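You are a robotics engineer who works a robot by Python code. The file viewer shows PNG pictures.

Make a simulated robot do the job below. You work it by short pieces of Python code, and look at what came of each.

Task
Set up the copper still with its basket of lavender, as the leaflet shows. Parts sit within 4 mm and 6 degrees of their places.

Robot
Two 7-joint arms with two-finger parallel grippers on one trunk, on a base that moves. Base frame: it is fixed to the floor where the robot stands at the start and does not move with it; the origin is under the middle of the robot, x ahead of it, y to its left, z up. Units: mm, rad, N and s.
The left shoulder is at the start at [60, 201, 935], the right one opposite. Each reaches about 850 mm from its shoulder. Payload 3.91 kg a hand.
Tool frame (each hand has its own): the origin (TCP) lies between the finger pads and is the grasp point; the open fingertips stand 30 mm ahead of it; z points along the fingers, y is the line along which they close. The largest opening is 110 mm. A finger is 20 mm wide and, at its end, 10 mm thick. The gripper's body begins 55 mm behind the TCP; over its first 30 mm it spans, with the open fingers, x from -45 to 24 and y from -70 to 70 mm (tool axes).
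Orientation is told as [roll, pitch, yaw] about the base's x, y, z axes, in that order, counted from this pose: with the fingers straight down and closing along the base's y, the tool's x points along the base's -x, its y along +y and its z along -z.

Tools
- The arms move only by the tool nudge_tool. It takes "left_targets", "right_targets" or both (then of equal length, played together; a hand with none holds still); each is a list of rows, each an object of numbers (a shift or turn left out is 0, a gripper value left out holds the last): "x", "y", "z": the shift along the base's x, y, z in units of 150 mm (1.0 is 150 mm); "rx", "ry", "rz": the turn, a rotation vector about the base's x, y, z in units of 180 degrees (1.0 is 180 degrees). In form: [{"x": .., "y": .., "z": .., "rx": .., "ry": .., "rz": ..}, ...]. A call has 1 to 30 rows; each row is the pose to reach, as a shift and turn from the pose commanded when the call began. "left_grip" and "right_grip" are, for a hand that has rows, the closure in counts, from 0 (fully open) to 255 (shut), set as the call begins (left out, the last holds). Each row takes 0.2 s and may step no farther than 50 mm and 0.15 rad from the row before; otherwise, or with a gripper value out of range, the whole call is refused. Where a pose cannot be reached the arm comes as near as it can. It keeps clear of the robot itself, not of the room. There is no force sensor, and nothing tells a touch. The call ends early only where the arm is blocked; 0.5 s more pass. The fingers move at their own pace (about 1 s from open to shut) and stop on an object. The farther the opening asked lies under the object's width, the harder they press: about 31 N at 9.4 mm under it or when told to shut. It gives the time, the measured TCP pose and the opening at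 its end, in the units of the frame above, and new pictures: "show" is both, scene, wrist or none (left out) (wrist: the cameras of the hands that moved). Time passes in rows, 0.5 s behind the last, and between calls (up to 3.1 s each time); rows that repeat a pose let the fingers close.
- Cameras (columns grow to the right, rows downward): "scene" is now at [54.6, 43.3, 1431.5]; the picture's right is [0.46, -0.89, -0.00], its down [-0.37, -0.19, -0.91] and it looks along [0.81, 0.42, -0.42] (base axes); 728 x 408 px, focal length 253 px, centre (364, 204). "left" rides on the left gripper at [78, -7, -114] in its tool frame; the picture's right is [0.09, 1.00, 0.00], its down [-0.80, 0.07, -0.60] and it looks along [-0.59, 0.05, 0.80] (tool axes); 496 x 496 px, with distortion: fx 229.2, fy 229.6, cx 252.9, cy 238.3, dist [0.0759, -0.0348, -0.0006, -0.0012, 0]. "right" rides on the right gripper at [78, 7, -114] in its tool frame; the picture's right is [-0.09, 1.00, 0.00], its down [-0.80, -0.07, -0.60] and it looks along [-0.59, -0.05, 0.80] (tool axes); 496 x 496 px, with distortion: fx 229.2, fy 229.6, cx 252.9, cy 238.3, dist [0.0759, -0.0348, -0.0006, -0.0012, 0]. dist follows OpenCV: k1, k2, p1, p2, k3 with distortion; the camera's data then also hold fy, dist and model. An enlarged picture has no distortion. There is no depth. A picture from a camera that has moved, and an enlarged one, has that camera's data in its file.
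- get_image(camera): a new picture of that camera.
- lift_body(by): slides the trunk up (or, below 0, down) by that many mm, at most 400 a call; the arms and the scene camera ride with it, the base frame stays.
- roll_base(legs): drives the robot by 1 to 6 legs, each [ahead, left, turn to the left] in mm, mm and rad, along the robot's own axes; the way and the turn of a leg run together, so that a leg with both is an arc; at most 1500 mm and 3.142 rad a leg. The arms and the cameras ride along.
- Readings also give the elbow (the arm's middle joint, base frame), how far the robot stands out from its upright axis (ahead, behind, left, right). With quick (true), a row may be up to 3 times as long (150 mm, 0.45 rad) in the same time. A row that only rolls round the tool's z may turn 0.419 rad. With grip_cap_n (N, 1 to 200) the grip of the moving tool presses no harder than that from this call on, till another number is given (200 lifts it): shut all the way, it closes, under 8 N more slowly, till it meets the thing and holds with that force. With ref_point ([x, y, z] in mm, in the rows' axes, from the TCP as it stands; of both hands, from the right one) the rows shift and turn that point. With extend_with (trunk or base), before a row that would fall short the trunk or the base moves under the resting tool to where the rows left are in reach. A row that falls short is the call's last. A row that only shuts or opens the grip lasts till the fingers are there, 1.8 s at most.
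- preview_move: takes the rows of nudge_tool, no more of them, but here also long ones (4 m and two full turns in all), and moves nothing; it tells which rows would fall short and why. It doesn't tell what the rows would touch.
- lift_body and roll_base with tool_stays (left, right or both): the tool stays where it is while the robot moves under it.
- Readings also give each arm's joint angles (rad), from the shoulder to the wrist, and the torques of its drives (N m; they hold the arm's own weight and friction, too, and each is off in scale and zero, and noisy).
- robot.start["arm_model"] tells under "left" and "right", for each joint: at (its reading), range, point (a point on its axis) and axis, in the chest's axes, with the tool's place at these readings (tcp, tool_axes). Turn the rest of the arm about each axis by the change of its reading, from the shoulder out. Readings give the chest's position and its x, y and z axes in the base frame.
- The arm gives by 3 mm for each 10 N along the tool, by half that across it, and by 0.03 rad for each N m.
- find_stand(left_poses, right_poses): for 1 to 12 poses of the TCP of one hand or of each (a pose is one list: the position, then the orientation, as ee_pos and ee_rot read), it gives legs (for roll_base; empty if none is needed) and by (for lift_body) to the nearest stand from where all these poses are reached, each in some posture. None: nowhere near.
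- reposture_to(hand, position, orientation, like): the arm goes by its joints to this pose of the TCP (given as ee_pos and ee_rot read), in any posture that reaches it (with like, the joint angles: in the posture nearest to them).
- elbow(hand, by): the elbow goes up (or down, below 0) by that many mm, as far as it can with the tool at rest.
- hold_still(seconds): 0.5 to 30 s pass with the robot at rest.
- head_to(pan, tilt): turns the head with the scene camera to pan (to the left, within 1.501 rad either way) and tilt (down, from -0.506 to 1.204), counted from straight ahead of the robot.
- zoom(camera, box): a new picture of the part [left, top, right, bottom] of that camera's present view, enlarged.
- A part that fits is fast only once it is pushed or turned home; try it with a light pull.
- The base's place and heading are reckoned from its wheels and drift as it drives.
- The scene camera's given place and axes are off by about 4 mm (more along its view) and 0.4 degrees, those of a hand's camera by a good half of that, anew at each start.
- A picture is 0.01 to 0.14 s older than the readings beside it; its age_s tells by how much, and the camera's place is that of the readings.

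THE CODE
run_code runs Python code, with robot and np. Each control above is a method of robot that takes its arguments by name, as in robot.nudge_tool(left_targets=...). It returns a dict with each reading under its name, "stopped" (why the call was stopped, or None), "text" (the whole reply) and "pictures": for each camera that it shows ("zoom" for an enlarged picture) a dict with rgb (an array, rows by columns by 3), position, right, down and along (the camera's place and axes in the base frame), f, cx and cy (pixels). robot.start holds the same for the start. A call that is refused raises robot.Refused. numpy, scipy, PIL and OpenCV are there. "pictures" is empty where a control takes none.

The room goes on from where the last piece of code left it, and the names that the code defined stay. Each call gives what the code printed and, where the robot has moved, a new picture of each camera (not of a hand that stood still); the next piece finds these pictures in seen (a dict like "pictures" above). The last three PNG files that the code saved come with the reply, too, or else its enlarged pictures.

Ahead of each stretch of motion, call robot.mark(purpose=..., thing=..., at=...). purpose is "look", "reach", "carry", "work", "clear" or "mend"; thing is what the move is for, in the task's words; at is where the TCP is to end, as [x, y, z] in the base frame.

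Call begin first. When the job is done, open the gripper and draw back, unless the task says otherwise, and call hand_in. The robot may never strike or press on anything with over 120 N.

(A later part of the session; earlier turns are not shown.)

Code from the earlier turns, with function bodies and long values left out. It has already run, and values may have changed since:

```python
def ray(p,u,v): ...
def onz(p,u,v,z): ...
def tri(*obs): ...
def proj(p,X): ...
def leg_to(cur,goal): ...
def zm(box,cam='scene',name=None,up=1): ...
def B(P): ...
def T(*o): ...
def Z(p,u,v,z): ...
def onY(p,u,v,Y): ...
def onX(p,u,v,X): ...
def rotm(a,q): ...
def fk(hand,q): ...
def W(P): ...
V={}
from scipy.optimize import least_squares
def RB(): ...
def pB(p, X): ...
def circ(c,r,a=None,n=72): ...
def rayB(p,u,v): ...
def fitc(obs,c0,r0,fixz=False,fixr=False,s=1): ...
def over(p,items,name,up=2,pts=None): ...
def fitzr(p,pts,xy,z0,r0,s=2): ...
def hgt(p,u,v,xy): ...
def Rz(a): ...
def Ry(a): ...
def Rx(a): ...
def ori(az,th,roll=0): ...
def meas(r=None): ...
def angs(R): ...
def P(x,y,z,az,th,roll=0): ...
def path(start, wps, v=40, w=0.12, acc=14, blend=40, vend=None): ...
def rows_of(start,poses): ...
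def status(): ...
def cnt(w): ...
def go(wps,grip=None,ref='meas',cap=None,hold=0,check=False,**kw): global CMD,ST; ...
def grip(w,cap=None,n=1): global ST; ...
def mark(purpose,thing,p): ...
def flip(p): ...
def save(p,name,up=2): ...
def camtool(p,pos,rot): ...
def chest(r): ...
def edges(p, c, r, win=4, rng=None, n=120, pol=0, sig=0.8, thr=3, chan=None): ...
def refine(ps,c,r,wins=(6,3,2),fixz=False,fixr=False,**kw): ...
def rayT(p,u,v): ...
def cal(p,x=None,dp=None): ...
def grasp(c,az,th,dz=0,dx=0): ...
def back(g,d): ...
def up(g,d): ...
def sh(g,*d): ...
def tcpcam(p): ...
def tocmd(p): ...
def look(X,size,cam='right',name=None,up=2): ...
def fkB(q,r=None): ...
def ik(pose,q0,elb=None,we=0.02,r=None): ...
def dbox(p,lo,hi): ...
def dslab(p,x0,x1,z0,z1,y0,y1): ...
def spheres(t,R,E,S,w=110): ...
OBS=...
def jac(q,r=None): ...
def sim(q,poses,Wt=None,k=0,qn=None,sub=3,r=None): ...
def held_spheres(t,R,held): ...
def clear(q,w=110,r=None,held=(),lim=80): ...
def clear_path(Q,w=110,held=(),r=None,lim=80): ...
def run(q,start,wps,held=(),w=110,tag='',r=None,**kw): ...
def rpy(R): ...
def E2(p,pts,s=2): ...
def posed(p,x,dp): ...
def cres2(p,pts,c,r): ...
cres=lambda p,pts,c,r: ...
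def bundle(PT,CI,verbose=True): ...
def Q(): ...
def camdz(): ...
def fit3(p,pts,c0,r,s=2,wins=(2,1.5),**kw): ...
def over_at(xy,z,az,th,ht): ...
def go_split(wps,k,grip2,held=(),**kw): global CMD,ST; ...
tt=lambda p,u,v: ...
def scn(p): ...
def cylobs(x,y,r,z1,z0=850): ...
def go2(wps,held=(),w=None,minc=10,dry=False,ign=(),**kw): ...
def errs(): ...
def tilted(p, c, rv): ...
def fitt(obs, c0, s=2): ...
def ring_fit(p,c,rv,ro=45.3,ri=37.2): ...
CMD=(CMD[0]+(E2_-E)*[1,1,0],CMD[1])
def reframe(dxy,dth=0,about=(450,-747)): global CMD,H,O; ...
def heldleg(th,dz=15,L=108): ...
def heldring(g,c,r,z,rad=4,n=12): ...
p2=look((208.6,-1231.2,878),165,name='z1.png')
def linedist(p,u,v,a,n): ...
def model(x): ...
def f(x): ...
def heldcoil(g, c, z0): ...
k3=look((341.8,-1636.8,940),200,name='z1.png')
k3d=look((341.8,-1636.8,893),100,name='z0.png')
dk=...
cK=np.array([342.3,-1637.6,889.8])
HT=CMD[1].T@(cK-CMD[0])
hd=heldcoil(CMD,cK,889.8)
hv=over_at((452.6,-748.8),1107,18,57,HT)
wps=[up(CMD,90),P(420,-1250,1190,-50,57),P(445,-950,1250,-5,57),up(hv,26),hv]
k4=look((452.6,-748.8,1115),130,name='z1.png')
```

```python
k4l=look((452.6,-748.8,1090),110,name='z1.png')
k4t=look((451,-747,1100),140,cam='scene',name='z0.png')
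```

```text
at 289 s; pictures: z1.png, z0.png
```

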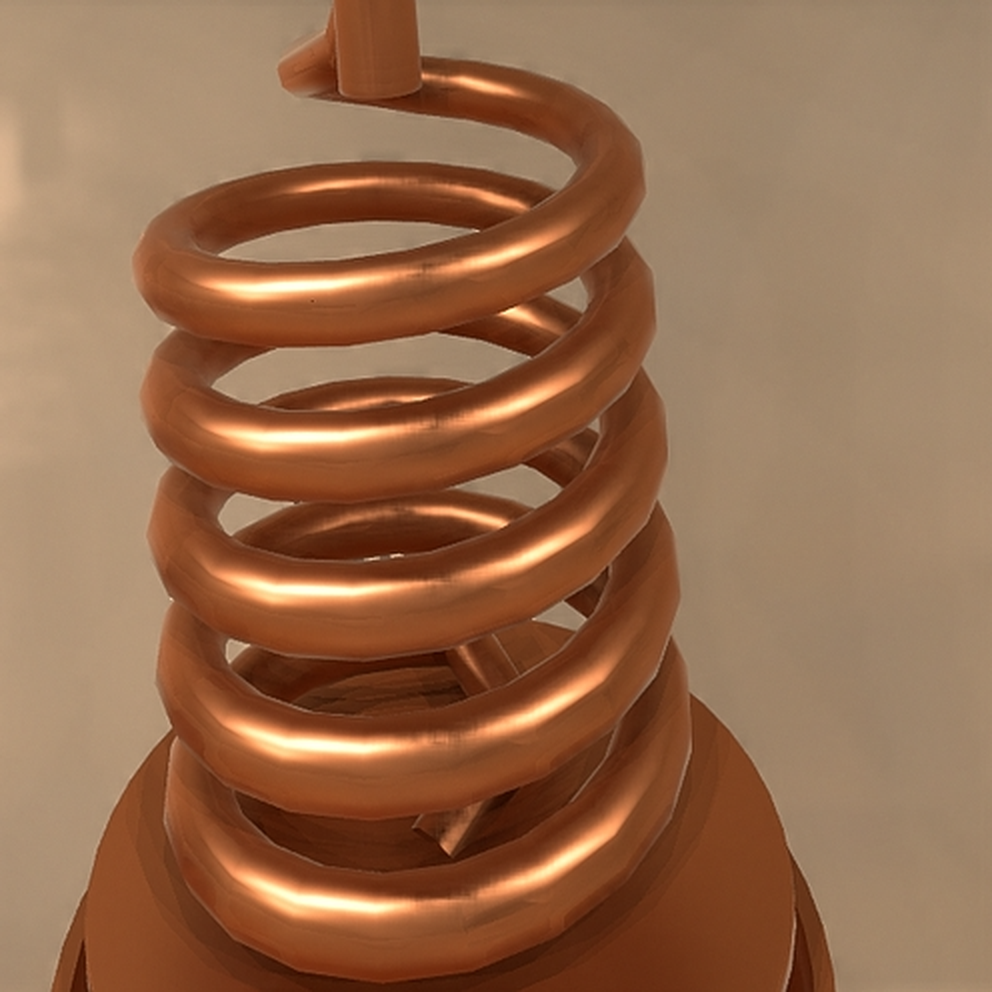

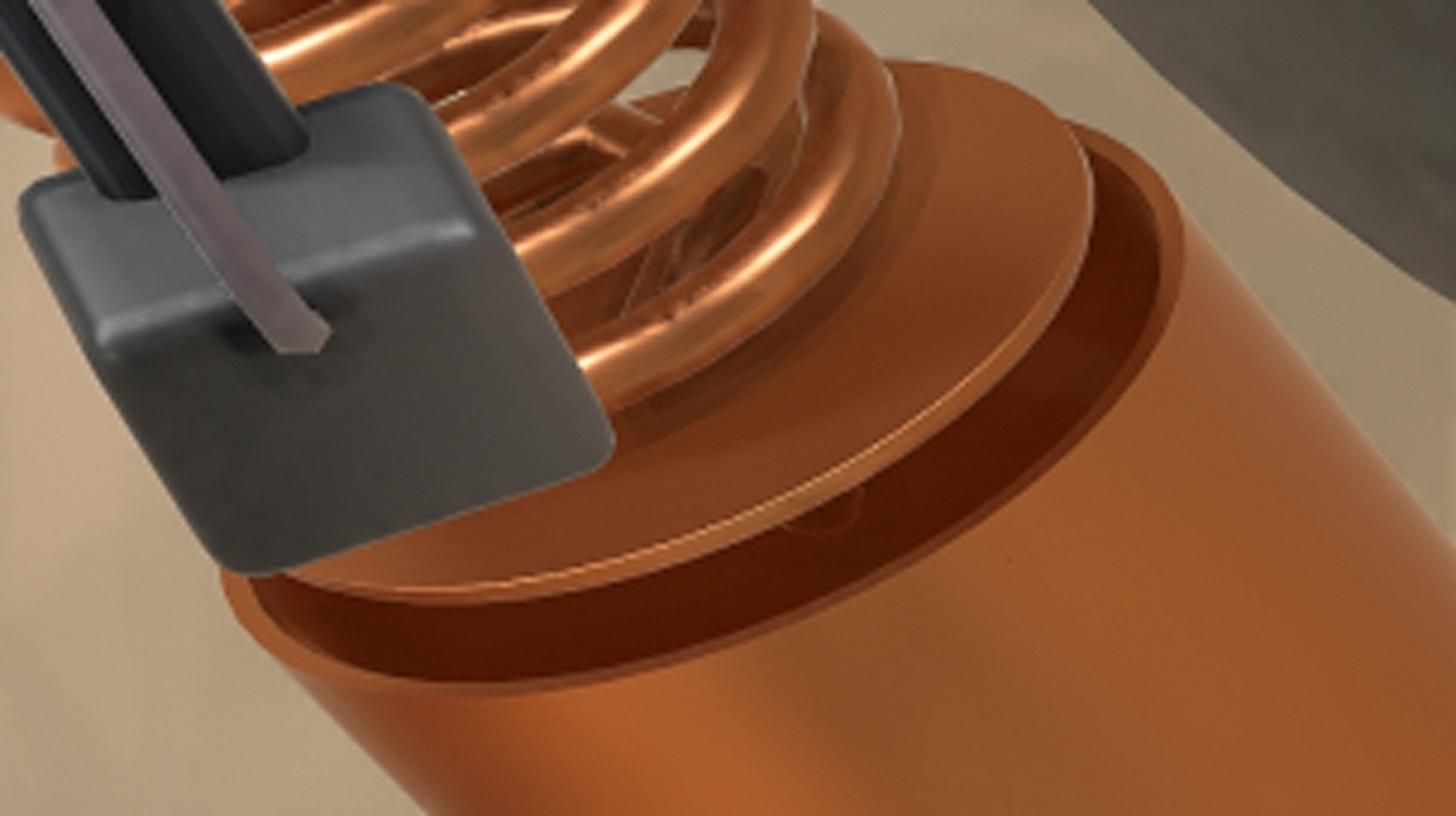

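```python
kt=scn(k4t)
dS=[(890,61),(950,65),(1010,85),(1060,120),(1090,175),(1085,240),(1040,305),(960,385),(860,455),(740,515),(620,558),(500,585),(400,592),(320,582)]
rS=[(1070,120),(1120,143),(1165,185),(1185,235),(1170,310),(1115,405),(1020,493),(900,570),(780,630),(650,672),(520,693),(400,692),(310,672),(250,632),(221,580)]
riS=[(1090,153),(1130,180),(1155,225),(1158,280),(1120,365),(1040,455),(920,540),(780,615),(650,660),(520,681),(400,678),(310,650),(262,605)]
a=fit3(kt,rS,(451,-747,1098),40,wins=None);print('rim',a,'inner',fitzr(kt,riS,a[0][:2],1098,37.5))
print('disc',fit3(kt,dS,(451,-747,1108),36,wins=None))
for dz in(9.5,10.5,11.5):print(dz,fitc([E2(kt,dS)],a[0]+[0,0,dz],36,fixz=True))
dH=[(172,733),(135,775),(105,830),(87,900),(87,960),(692,692),(740,750),(775,815),(795,890),(792,960),(540,622),(575,632)]
rH=[(52,985),(63,945),(84,900),(790,845),(812,890),(828,945),(833,985)]
print('H disc',fitc([E2(k4l,dH)],np.array([452.6,-748.8,1107]),36,fixz=True))
for z in(1095.5,1096.5,1097.5):print('H rim',fitc([E2(k4l,rH)],np.array([452.6,-748.8,z]),40,fixz=True,fixr=True))
print('can5 rim',fit3(V['can5'],[(209,315),(225,280),(290,243),(380,223),(470,216),(570,222),(650,243),(688,270),(695,290),(670,322),(600,355),(500,377),(400,383),(300,373),(235,348)],(452,-748,1096),40,wins=None))
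```

```text
rim (array([ 452.92, -742.85, 1096.94]), 0.11) inner (array([1096.85,   37.9 ]), np.float64(0.3679845642688707))
disc (array([ 452.1 , -743.57, 1107.35]), 0.22)
9.5 (array([ 453.45, -743.07, 1106.44]), np.float64(36.06146974865986), 0.2242861539571537)
10.5 (array([ 451.96, -743.63, 1107.44]), np.float64(35.98767582677263), 0.22381107756201707)
11.5 (array([ 450.48, -744.19, 1108.44]), np.float64(35.913881952602765), 0.22333606197488604)
H disc (array([ 452.72, -748.89, 1107.  ]), np.float64(36.00190625921061), 0.16666707174271536)
H rim (array([ 456.08, -747.59, 1095.5 ]), 40, 0.39290530468756385)
H rim (array([ 454.87, -747.78, 1096.5 ]), 40, 0.17493041385573743)
H rim (array([ 454.08, -747.92, 1097.5 ]), 40, 0.2337227434258075)
can5 rim (array([ 452.63, -747.94, 1097.12]), 0.24)
at 289 s; pictures: none, as the robot has not moved
```

```python
go2([sh(CMD,1.2,0.85,-7)],v=6,acc=4,vend=3,ign=('canS',))
k5l=look((453.8,-748,1085),110,name='z1.png');print(errs())
k5t=look((451,-747,1098),140,cam='scene',name='z0.png')
```

```text
plan 3 q [-0.21  0.56 -0.47  1.27 -0.8   0.4   0.82] lim 3 1.23 dq 0.02 {'shelf': (38, 23, 0)}
t 289.9 tcp [ 438.9 -751.1 1219. ] az,tilt,roll [17.82, 57.12, 0.19] err [-2.15  1.29  0.63] w 8.1 elbow [  30.24 -981.22 1417.5 ] q [-0.222, 0.564, -0.476, 1.276, -0.803, 0.403, 0.836] chest z 1135.0 stopped None
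[-1.38  1.35  1.02]
at 290 s; pictures: scene, right, z1.png, z0.png
```

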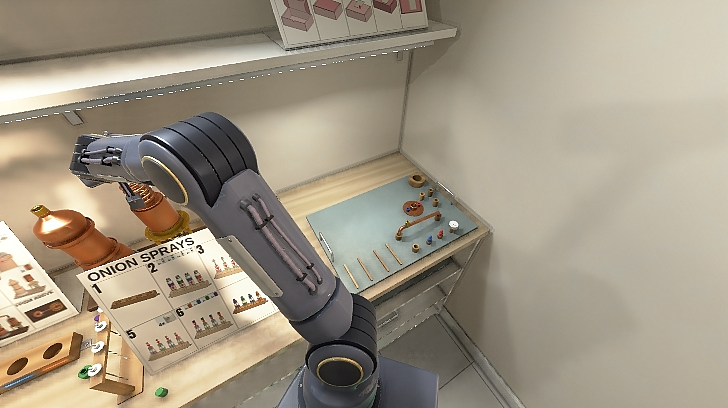

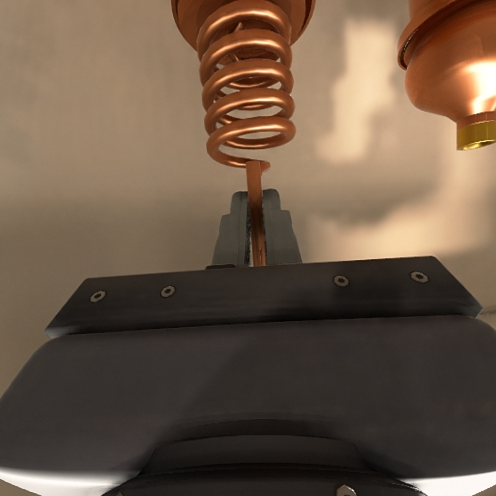

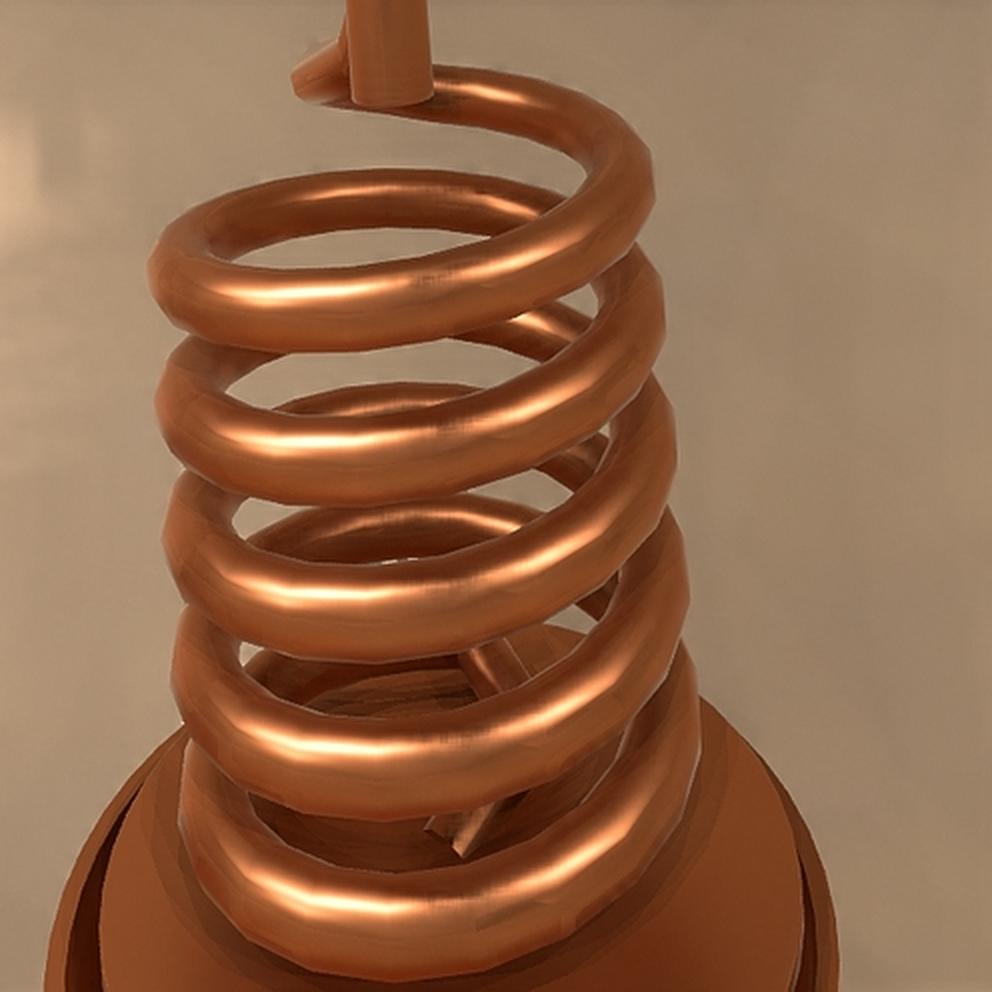

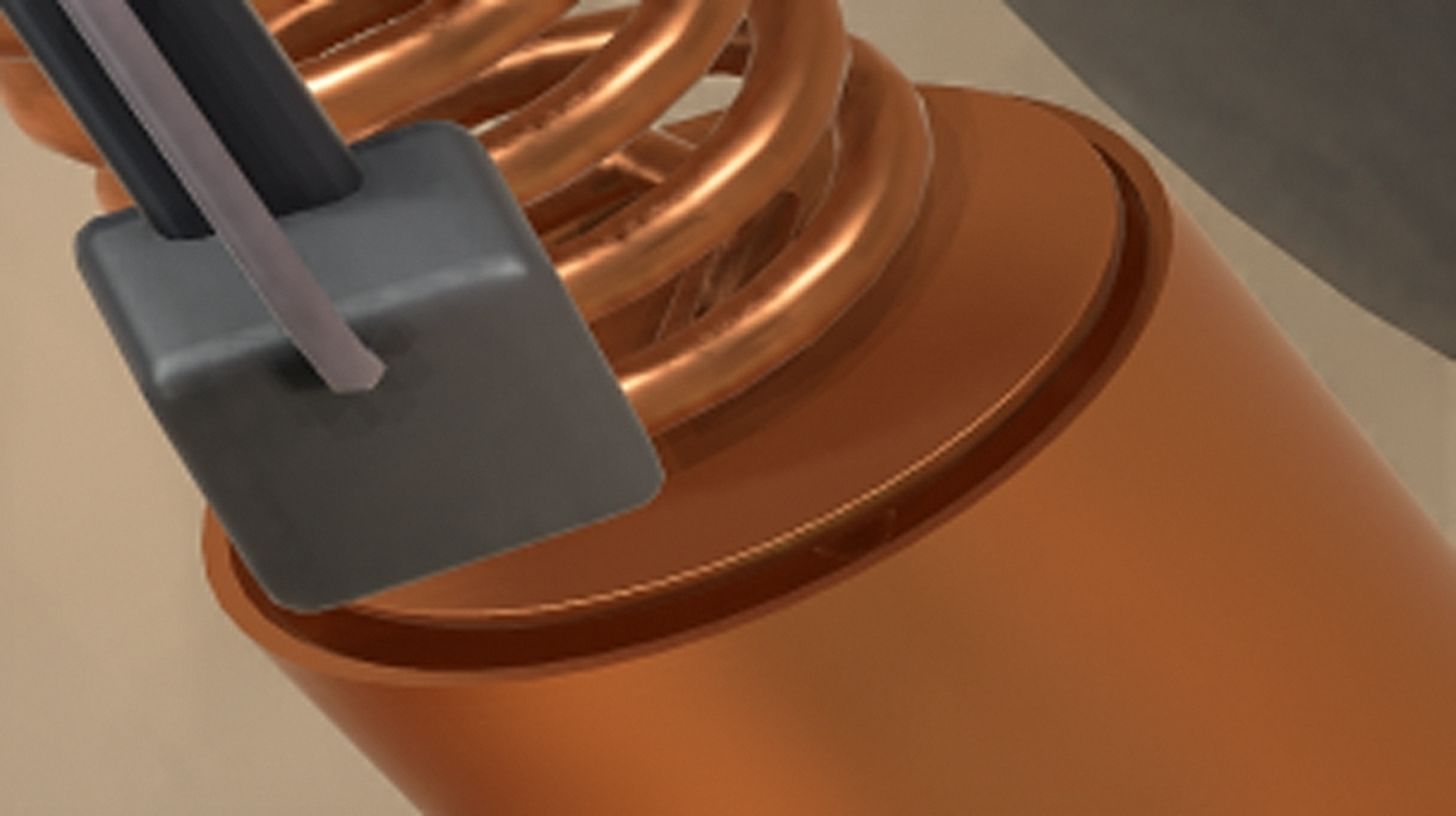

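```python
kt=scn(k5t)
dS=[(918,85),(980,90),(1040,108),(1090,145),(1118,200),(1112,262),(1065,330),(985,415),(880,485),(765,543),(645,585),(530,610),(430,615),(350,606)]
rS=[(1040,101),(1100,123),(1150,168),(1173,225),(1160,300),(1105,390),(1010,478),(890,555),(770,615),(640,660),(510,683),(390,683),(300,664),(235,622),(203,555)]
a=fit3(kt,rS,(451,-747,1098),40,wins=None);print('rim',a)
print('disc',fit3(kt,dS,(451,-747,1100),36,wins=None))
for dz in(2.5,3.2,4):print(dz,fitc([E2(kt,dS)],a[0]+[0,0,dz],36,fixz=True))
dH=[(185,740),(150,780),(120,835),(103,900),(102,960),(700,697),(750,755),(785,820),(802,890),(800,955),(548,625),(585,636)]
rH=[(43,985),(50,920),(75,850),(115,790),(183,722),(760,757),(800,810),(828,880),(840,960)]
print('H disc',fitc([E2(k5l,dH)],np.array([452.6,-748.8,1100]),36,fixz=True))
for z in(1096.2,1097,1097.8):print('H rim',fitc([E2(k5l,rH)],np.array([452.6,-748.8,z]),40,fixz=True,fixr=True))
```

```text
rim (array([ 452.64, -742.75, 1097.16]), 0.1)
disc (array([ 454.44, -743.32, 1100.38]), 0.19)
2.5 (array([ 455.5 , -742.93, 1099.66]), np.float64(36.048201868660605), 0.19023190496126746)
3.2 (array([ 454.47, -743.31, 1100.36]), np.float64(35.99728888443471), 0.18995699406802996)
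4 (array([ 453.3 , -743.75, 1101.16]), np.float64(35.939102598238826), 0.18964283749745695)
H disc (array([ 453.33, -747.93, 1100.  ]), np.float64(35.84472470818885), 0.13456039349456994)
H rim (array([ 453.77, -746.16, 1096.2 ]), 40, 0.43509864917477076)
H rim (array([ 452.55, -746.57, 1097.  ]), 40, 0.23602879883779362)
H rim (array([ 451.41, -746.89, 1097.8 ]), 40, 0.13631442595100746)
at 290 s; pictures: none, as the robot has not moved
```

```python
camdz()
go2([sh(CMD,-1.0,0.8,-0.8),sh(CMD,-1.0,0.8,-12)],v=5,acc=2.5,vend=3,blend=0.5,ign=('canS',))
k6l=look((453,-747,1075),110,name='z1.png');print(errs());camdz()
k6t=look((451,-747,1098),140,cam='scene',name='z0.png')
```

```text
cam-cmd [-631.19 -312.79  277.87] meas-cmd [-2.15  1.29  0.63] fk-cmd [-1.83  1.16  0.8 ] tq [-7.22, -13.54, 0.51, -5.53, -0.3, -1.3, 0.09]
plan 5 q [-0.22  0.58 -0.5   1.3  -0.82  0.37  0.86] lim 3 1.24 dq 0.01 {}
t 291.5 tcp [ 439.03 -750.05 1207.4 ] az,tilt,roll [17.82, 57.12, 0.19] err [-1.02  1.54  1.03] w 8.1 elbow [  29.33 -976.42 1415.5 ] q [-0.236, 0.579, -0.506, 1.297, -0.82, 0.37, 0.874] chest z 1135.0 stopped None
[-0.9   1.34  1.91]
cam-cmd [-0.26  0.86  2.25] meas-cmd [-1.02  1.54  1.03] fk-cmd [-1.44  1.61  2.46] tq [-6.86, -13.15, 0.54, -5.61, -0.2, -1.23, 0.04]
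at 292 s; pictures: scene, right, z1.png, z0.png
```

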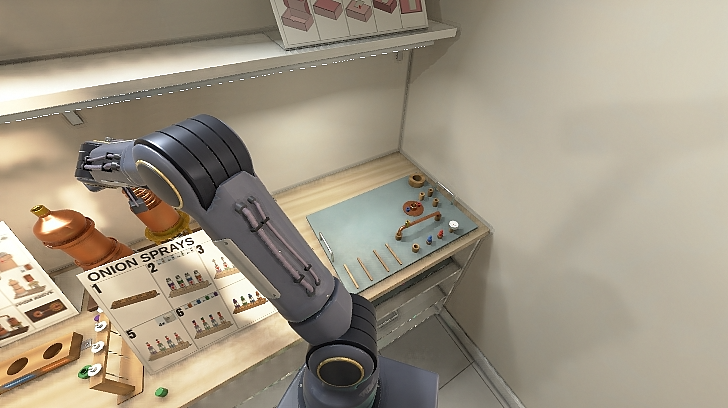

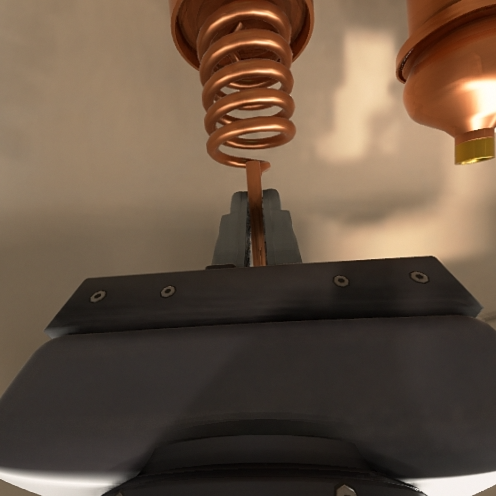

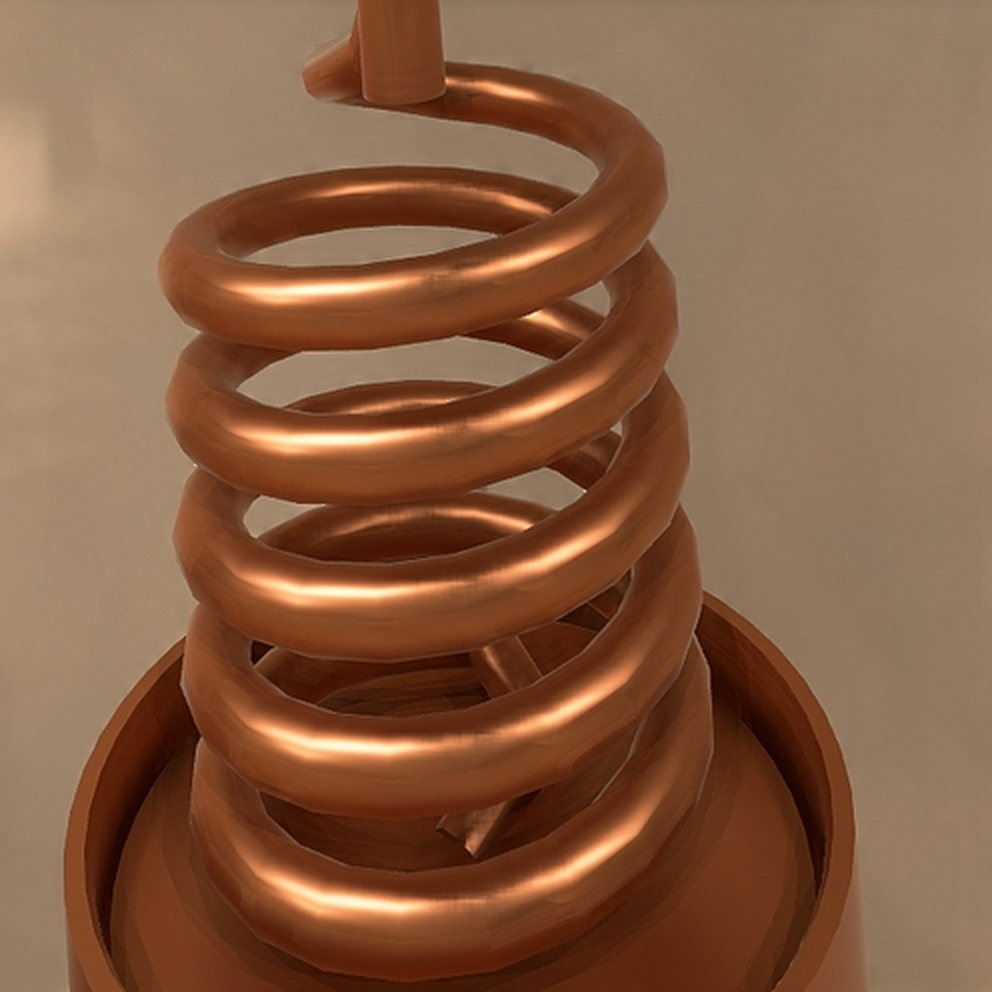

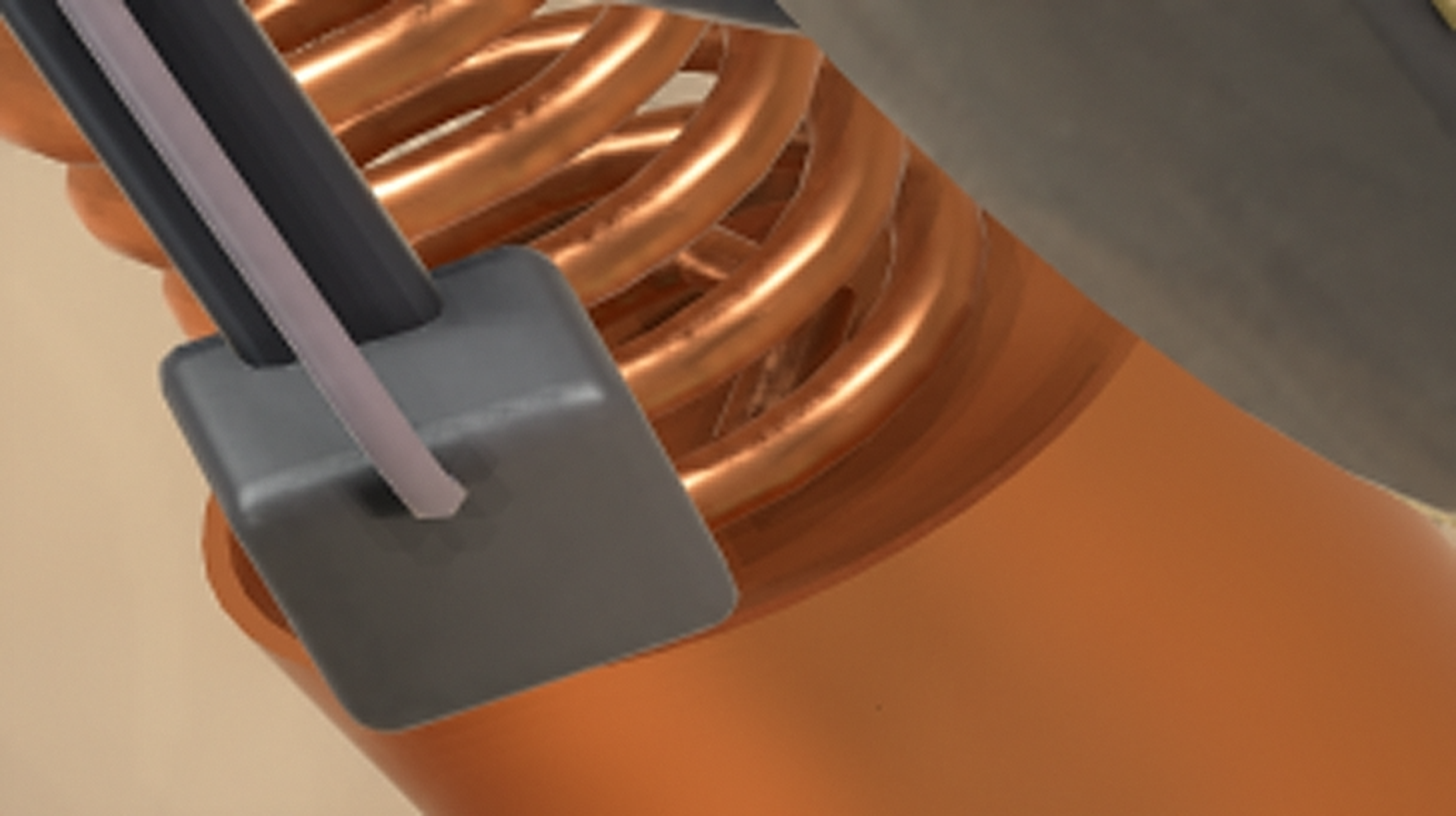

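```python
print((CMD[0]+CMD[1]@HT))
go2([sh(CMD,-0.2,0,-77)],v=13,acc=6,vend=4,ign=('canS',))
k7=look((453,-747,1085),130,name='z1.png');print(errs());camdz()
```

```text
[ 452.8  -747.15 1088.  ]
plan 9 q [-0.31  0.74 -0.74  1.4  -0.89  0.13  1.11] lim 3 1.25 dq 0.04 {'onion': (17, 45, 6)}
t 293.6 tcp [ 438.29 -749.51 1130.6 ] az,tilt,roll [18.08, 57.07, 0.28] err [-1.56  2.09  1.23] w 8.1 elbow [  29.48 -922.37 1391.2 ] q [-0.328, 0.738, -0.757, 1.407, -0.878, 0.126, 1.115] chest z 1135.0 stopped None
[-1.5   1.85  1.8 ]
cam-cmd [-1.58  1.74  2.05] meas-cmd [-1.56  2.09  1.23] fk-cmd [-1.37  1.73  2.12] tq [-7.22, -13.62, -1.07, -5.23, -0.02, -0.95, 0.08]
at 294 s; pictures: scene, right, z1.png
```

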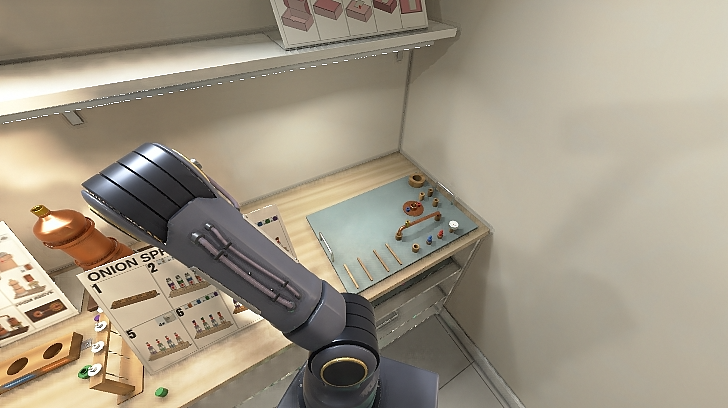

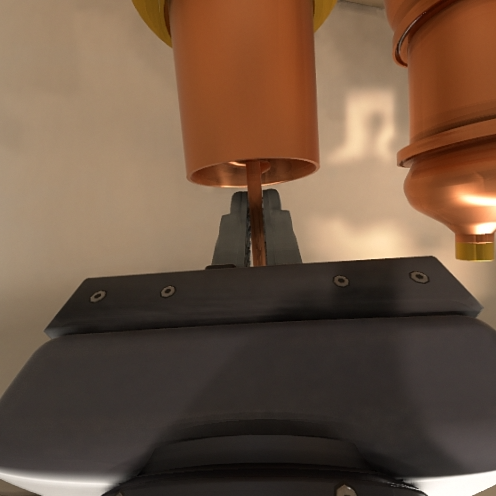

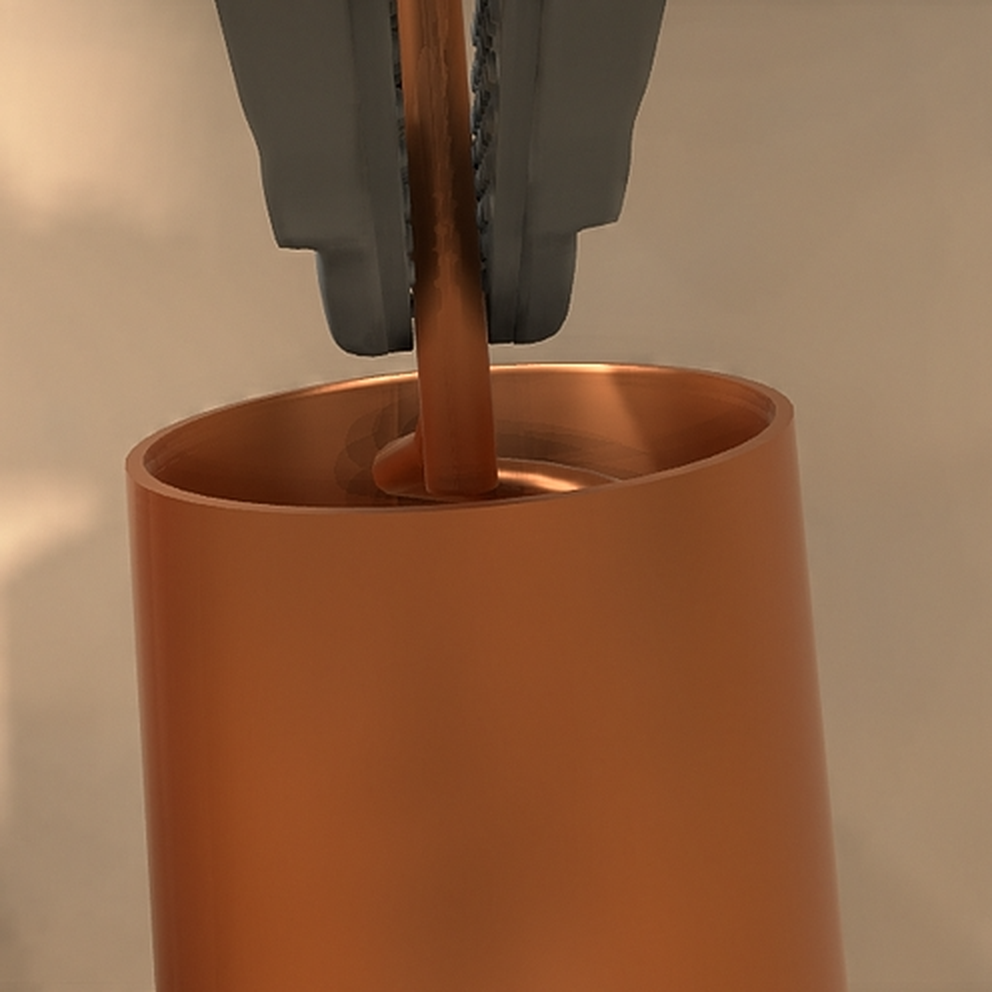

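```python
go2([sh(CMD,0,0,-11)],v=5,acc=4,vend=2,ign=('canS',))
k8=look((453,-747,1110),130,name='z1.png');print(errs());camdz()
```

```text
plan 4 q [-0.33  0.77 -0.79  1.42 -0.88  0.09  1.13] lim 3 1.24 dq 0.02 {'onion': (17, 45, 0)}
t 294.7 tcp [ 438.89 -750.04 1120.5 ] az,tilt,roll [17.93, 57.24, 0.22] err [-0.96  1.55  2.13] w 8.1 elbow [  26.22 -908.57 1391.2 ] q [-0.344, 0.768, -0.801, 1.419, -0.871, 0.089, 1.141] chest z 1135.1 stopped None
[-1.02  1.19  3.11]
cam-cmd [-0.47  1.01  3.75] meas-cmd [-0.96  1.55  2.13] fk-cmd [-1.62  1.01  3.44] tq [-7.52, -13.02, -1.24, -4.06, 0.08, -0.62, 0.1]
at 295 s; pictures: scene, right, z1.png
```

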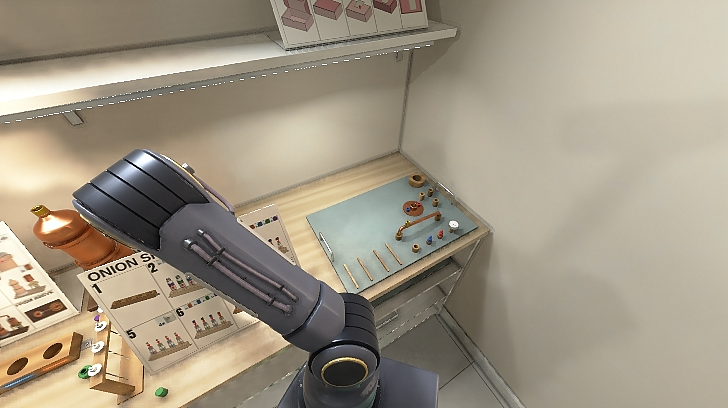

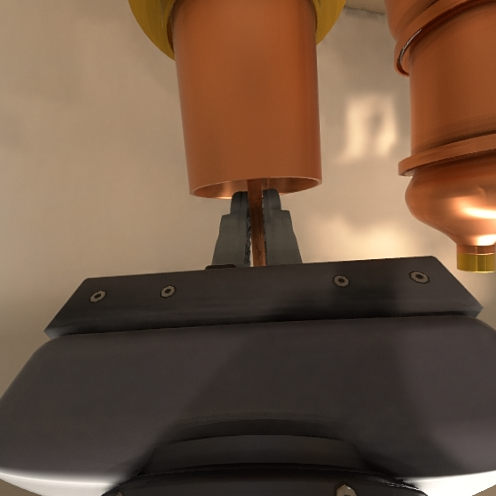

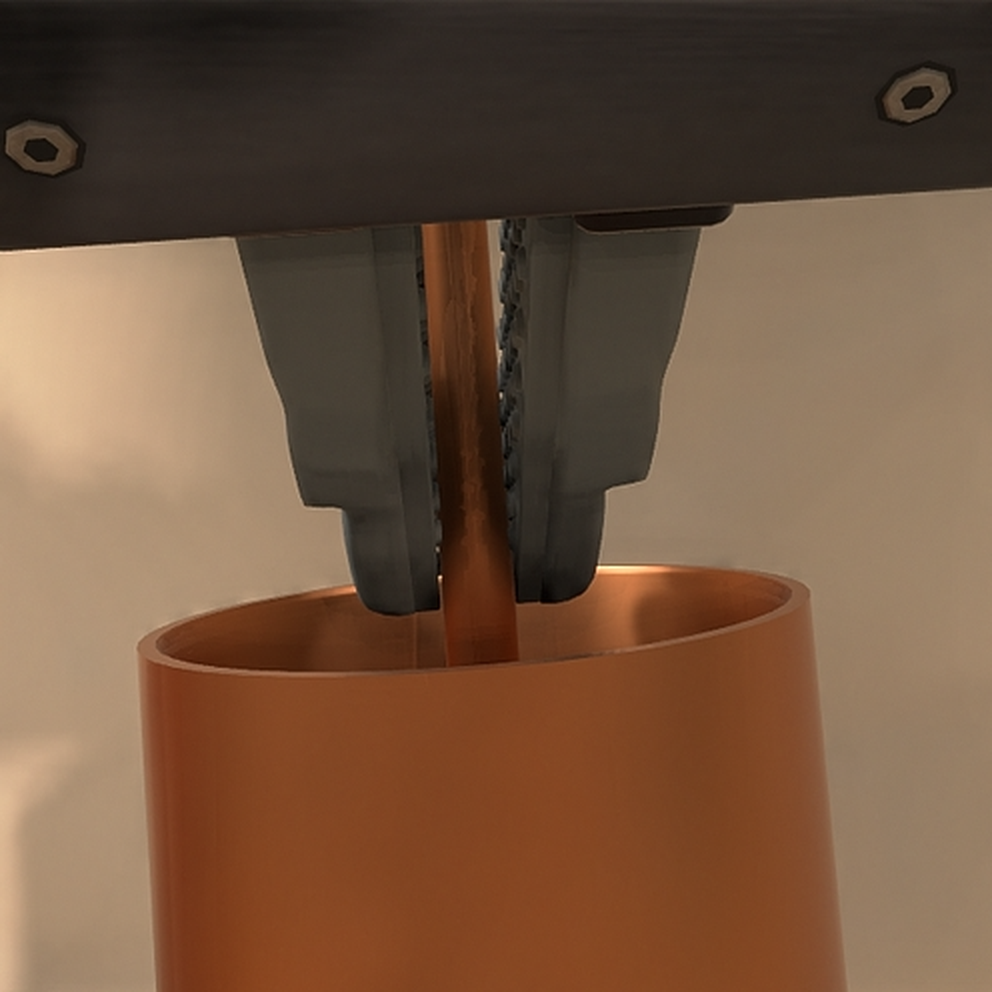

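```python
mark('clear','coil',up(CMD,60))
go([up(CMD,1.5)],ref='cmd',grip=34,hold=2)
k9=look((453,-747,1110),130,name='z1.png');print(errs())
s6=look((221,-1528,875),150,cam='scene',name='z0.png')
# size of the hand camera's box, from the earlier scene picture
kt=scn(k4t);cm=k4t['cmd']
px=np.array([(98,340),(475,232),(617,455),(232,578),(20,195),(412,83)])/2
def boxc(x):
    o=np.array([78,7,-114.]);al=np.array([-.59,-.05,.80]);rt=np.array([-.09,1,0]);dn=np.array([-.8,-.07,-.6])
    w,h1,h2,d0,d1,dy=x
    P_=[o+al*d1+dn*h1+rt*(dy+w),o+al*d1+dn*h1+rt*(dy-w),o+al*d1+dn*h2+rt*(dy-w),o+al*d1+dn*h2+rt*(dy+w),o+al*d0+dn*h1+rt*(dy+w),o+al*d0+dn*h1+rt*(dy-w)]
    return np.array(P_)
def f(x,sg):
    Pw=cm[0]+np.array([-0.5,5.5,0.5])+boxc(x*[sg,1,1,1,1,1])@cm[1].T
    return np.r_[(pB(kt,Pw)-px).ravel(),(x[3]+1)*3]
for sg in(1,-1):
    R_=least_squares(f,[20,15,-15,0,-25,0],args=(sg,));print(sg,R_.x.round(1),np.abs(R_.fun).max().round(1))
```

```text
t 295.4 tcp [ 439.04 -749.91 1120.7 ] az,tilt,roll [17.88, 57.18, 0.19] err [-0.81  1.69  0.83] w 34.4 elbow [  26.22 -908.57 1391.2 ] q [-0.34, 0.766, -0.796, 1.415, -0.873, 0.093, 1.138] chest z 1135.0 stopped None
[-0.6   1.17  2.08]
1 [ 11.3   9.4 -12.2  -1.  -20.8   0.5] 14.1
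-1 [-11.3   9.4 -12.2  -1.  -20.8   0.5] 14.1
at 295 s; pictures: scene, right, z1.png, z0.png
```

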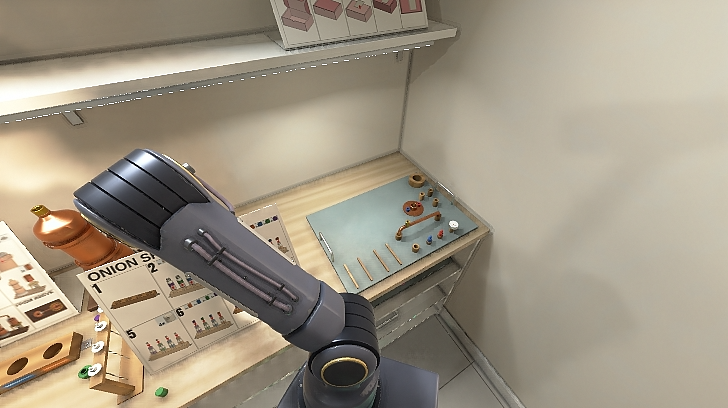

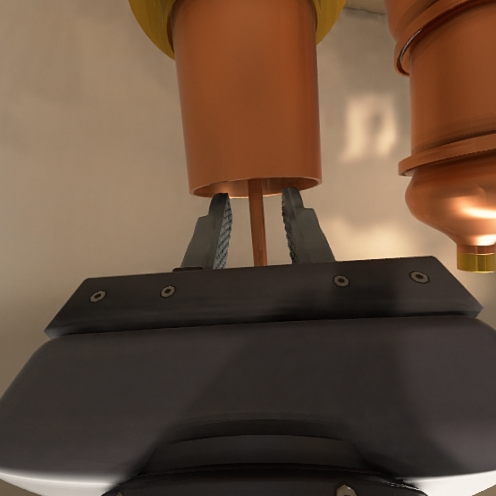

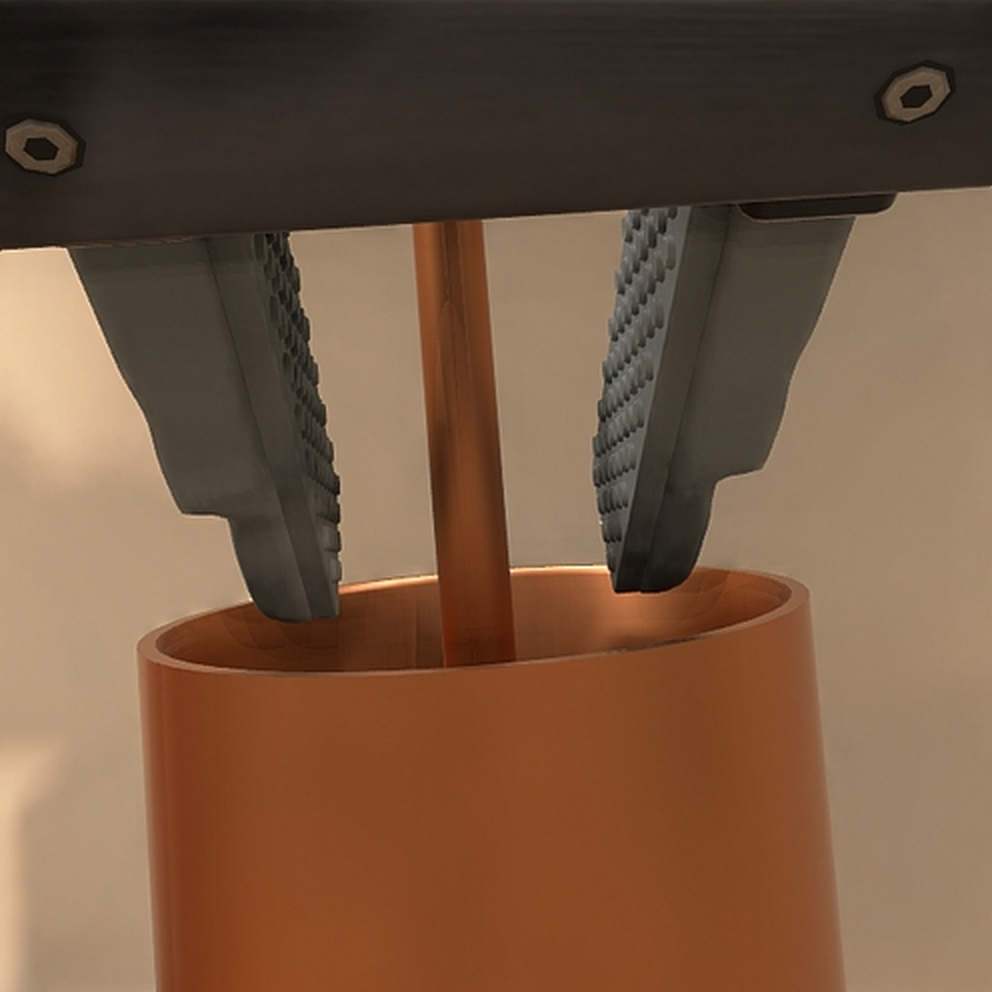

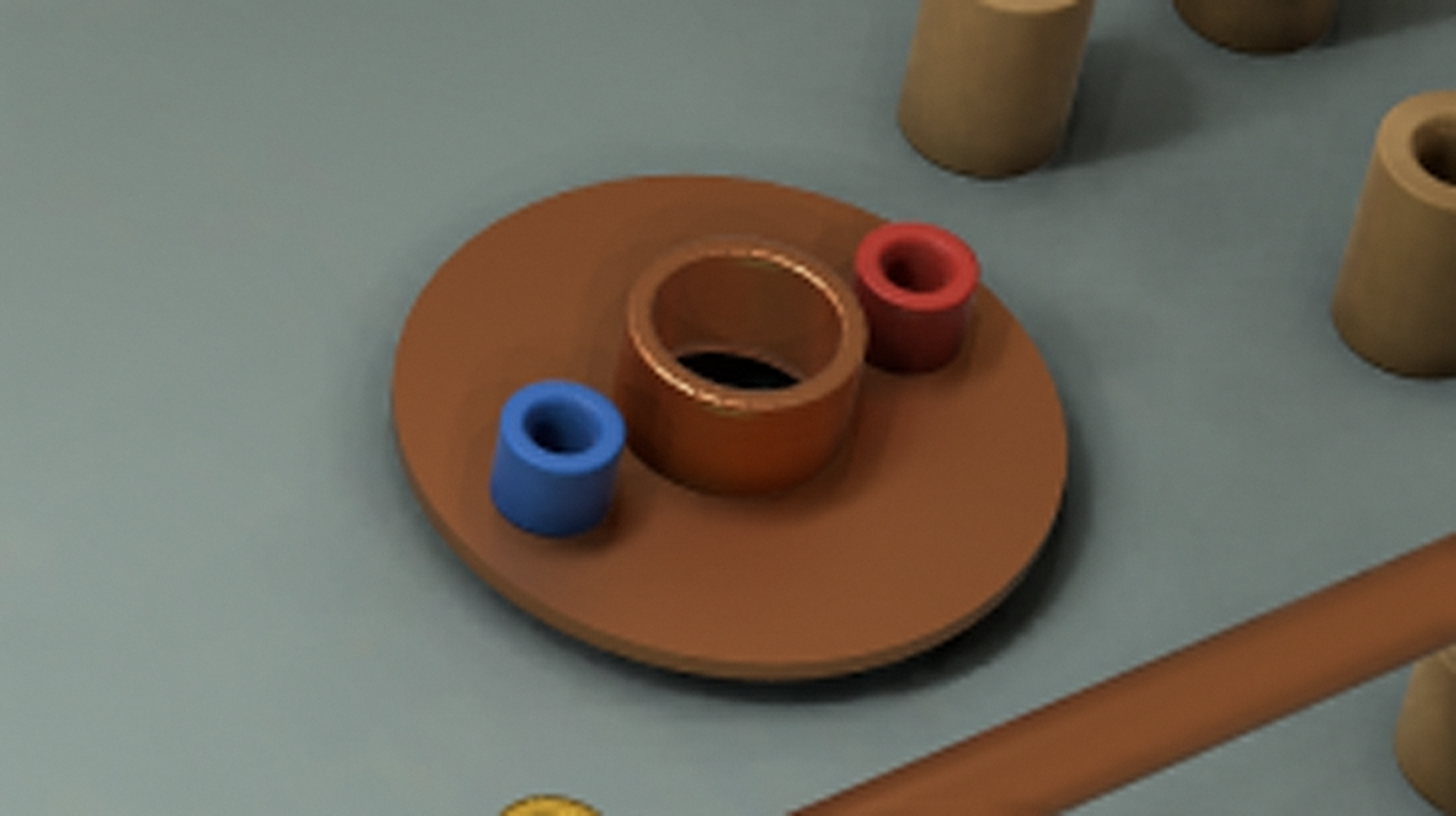

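```python
s6c=scn(s6)
disc=[(392,395),(410,315),(470,240),(570,190),(690,174),(800,190),(880,217),(985,285),(1045,360),(1068,450),(1045,535),(980,605),(880,650),(770,662),(640,640),(520,580),(440,505),(402,445)]
hub=[(628,310),(645,272),(690,243),(745,236),(810,255),(852,292),(867,335),(850,380),(805,407),(750,412),(690,396),(645,358)]
hubi=[(652,305),(670,270),(705,253),(750,252),(800,270),(832,302),(843,335),(828,370),(795,388),(750,392),(705,380),(668,348)]
blue=[(500,425),(515,395),(560,380),(605,395),(626,432),(608,463),(565,475),(520,461)]
red=[(855,262),(872,233),(915,222),(960,238),(979,272),(962,300),(920,310),(875,297)]
for z in(868,871,874):
    c,r,e=fitc([E2(s6c,disc)],np.array([221,-1528,z]),42,fixz=True);print(z,c,round(r,2),'hub',fitzr(s6c,hub,c[:2],888,15)[0],fitzr(s6c,hubi,c[:2],888,12)[0])
    for nm,pts in(('blue',blue),('red',red)):
        b=min((fitc([E2(s6c,pts)],np.array([221,-1528,zz]),7,fixz=True) for zz in np.arange(876,892,.25)),key=lambda t:abs(t[0][0]-c[0]));print('   ',nm,b[0]-c,round(b[1],2))
OBS['canS']=lambda p:np.minimum.reduce([cylobs(451,-746.3,40,1098,999)(p),cylobs(451,-746.3,4.5,1152,999)(p),cylobs(451,-746.3,10.5,1174,1151)(p)])
```

```text
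868 [  221.65 -1527.45   868.  ] 41.19 hub [883.54  14.65] [883.97  11.74]
    blue [ 0.1  27.37 11.5 ] 7.71
    red [  0.05 -26.95  11.75] 7.61
871 [  219.62 -1525.33   871.  ] 41.02 hub [886.48  14.59] [886.9   11.69]
    blue [ 0.06 27.29 11.5 ] 7.68
    red [  0.02 -26.8   11.75] 7.58
874 [  217.58 -1523.22   874.  ] 40.85 hub [889.41  14.53] [889.84  11.64]
    blue [ 0.03 27.2  11.5 ] 7.64
    red [ -0.01 -26.65  11.75] 7.55
at 295 s; pictures: none, as the robot has not moved
```

```python
def ontool(p,u,v,y):
    o,d=rayB(p,u/2,v/2);t,R=p['cmd'];o=R.T@(o-t);d=R.T@d;return (o+d*(y-o[1])/d[1]).round(1)
for p,pts in((p2,[(168,466,1),(153,582,1),(793,417,-1),(828,524,-1),(55,258,1),(885,205,-1)]),(V['can5'],[(191,372,1),(180,466,1),(714,331,-1),(742,420,-1)])):
    print([ontool(p,u,v,s*p['w']/2*(1 if (p['cmd'][1].T@(hgt(p,u/2,v/2,p['cmd'][0][:2])-p['cmd'][0]))[1]*s>0 else -1)).tolist() for u,v,s in pts])
_sph=spheres
def spheres(t,R,E,S,w=110):
    L=_sph(t,R,E,S,w);L[45]=(*(t+R@[85,7,-123]),21);L[46]=(*(t+R@[55,7,-135]),16);return L
OBS['noz']=lambda p:np.minimum(cylobs(65,-1476,8,899)(p),cylobs(65,-1526,8,899)(p))
def pipeobs(p):
    a,b=np.array([135,-1395,916.]),np.array([135,-1577,895.]);s=np.clip((p-a)@(b-a)/((b-a)@(b-a)),0,1)
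    return np.minimum(np.linalg.norm(p-a-s[:,None]*(b-a),axis=1)-7,cylobs(136,-1425.5,8,936)(p))
OBS['pipe']=pipeobs
LID=(220,-1526)
for th in(42,45,48):
    gd=grasp((*LID,873),0,th,30,10)
    wps=[up(CMD,62),sh(up(CMD,70),-45,-20,0),P(440,-990,1150,0,45),P(350,-1290,1050,0,th),up(gd,85),gd]
    wps[2]=P(440,-990,1165,0,40)
    q=run(Q(),CMD,wps,w=84,tag=f'{th}',v=48,blend=[22,30,90,90,40])
    hd=heldring(gd,LID,41,868,rad=4)
    gq=sh(grasp((451,-746.3,873),0,th,30,10),0,0,1100.5-870.5)
    q=run(q,gd,[up(gd,90),P(400,-1250,1130,0,th),P(440,-950,1215,0,th),up(gq,88),gq],w=69,tag='   place',v=48,held=hd,blend=[50,90,90,6])
```

```text
[[-8.2, 51.0, 26.6], [11.5, 51.0, 26.8], [-8.5, -51.0, 26.6], [11.3, -51.0, 26.3], [-7.9, 51.0, -22.9], [-8.7, -50.9, -22.1]]
[[-7.4, 49.9, 26.0], [11.1, 49.9, 26.5], [-7.8, -49.9, 26.5], [11.3, -49.9, 26.4]]
42 25 q [ 2.17  0.82  0.42  1.3   0.9   0.65 -1.93] E [  -48. -1349.  1283.] err 0.0 lim 0 0.07 dq 0.39 {'onion': (25, 45, 0), 'canS': (6, 51, 0), 'pipe': (18, 43, 24), 'leg3': (21, 48, 24), 'leg1': (9, 47, 23), 'noz': (17, 45, 24), 'thermo': (34, 45, 24), 'leg2': (44, 47, 23)}
   place 26 q [ 0.08  0.75  0.05  1.07 -1.08  0.9   1.15] E [  98. -970. 1361.] err 0.0 lim 0 0.07 dq 0.29 {'pipe': (24, 43, 0), 'thermo': (39, 45, 0), 'leg3': (30, 48, 0), 'leg1': (13, 47, 0), 'noz': (23, 45, 0), 'shelf': (3, 21, 19), 'canS': (-4, 60, 25), 'onion': (37, 45, 25)}
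45 25 q [ 2.23  0.85  0.5   1.31  0.92  0.64 -1.99] E [  -63. -1357.  1277.] err 0.0 lim 0 0.0 dq 0.43 {'onion': (23, 45, 10), 'canS': (6, 51, 0), 'pipe': (13, 43, 24), 'leg3': (20, 48, 24), 'leg1': (9, 47, 24), 'noz': (8, 45, 24), 'thermo': (30, 45, 24), 'leg2': (44, 47, 23)}
   place 26 q [ 0.05  0.74  0.    1.13 -1.14  0.85  1.24] E [  92. -968. 1367.] err 0.0 lim 0 0.0 dq 0.34 {'pipe': (19, 43, 0), 'thermo': (33, 45, 0), 'leg3': (29, 48, 0), 'leg1': (14, 47, 0), 'noz': (15, 45, 0), 'shelf': (14, 21, 19), 'canS': (-4, 60, 25), 'onion': (30, 45, 25)}
48 25 q [ 2.23  0.86  0.47  1.32  1.05  0.68 -2.1 ] E [  -63. -1358.  1274.] err 0.0 lim 0 0.0 dq 0.54 {'onion': (21, 45, 10), 'canS': (6, 51, 0), 'pipe': (8, 43, 24), 'thermo': (26, 45, 24), 'leg3': (20, 48, 24), 'leg1': (10, 47, 23), 'noz': (0, 45, 24), 'leg2': (44, 47, 23)}
   place 26 q [-0.06  0.73 -0.19  1.18 -1.11  0.76  1.29] E [  75. -952. 1376.] err 0.0 lim 0 0.0 dq 0.42 {'pipe': (15, 43, 0), 'thermo': (29, 45, 0), 'leg3': (29, 48, 0), 'leg1': (14, 47, 0), 'noz': (7, 45, 0), 'shelf': (23, 23, 19), 'canS': (-4, 60, 25), 'onion': (22, 45, 25)}
at 295 s; pictures: none, as the robot has not moved
```

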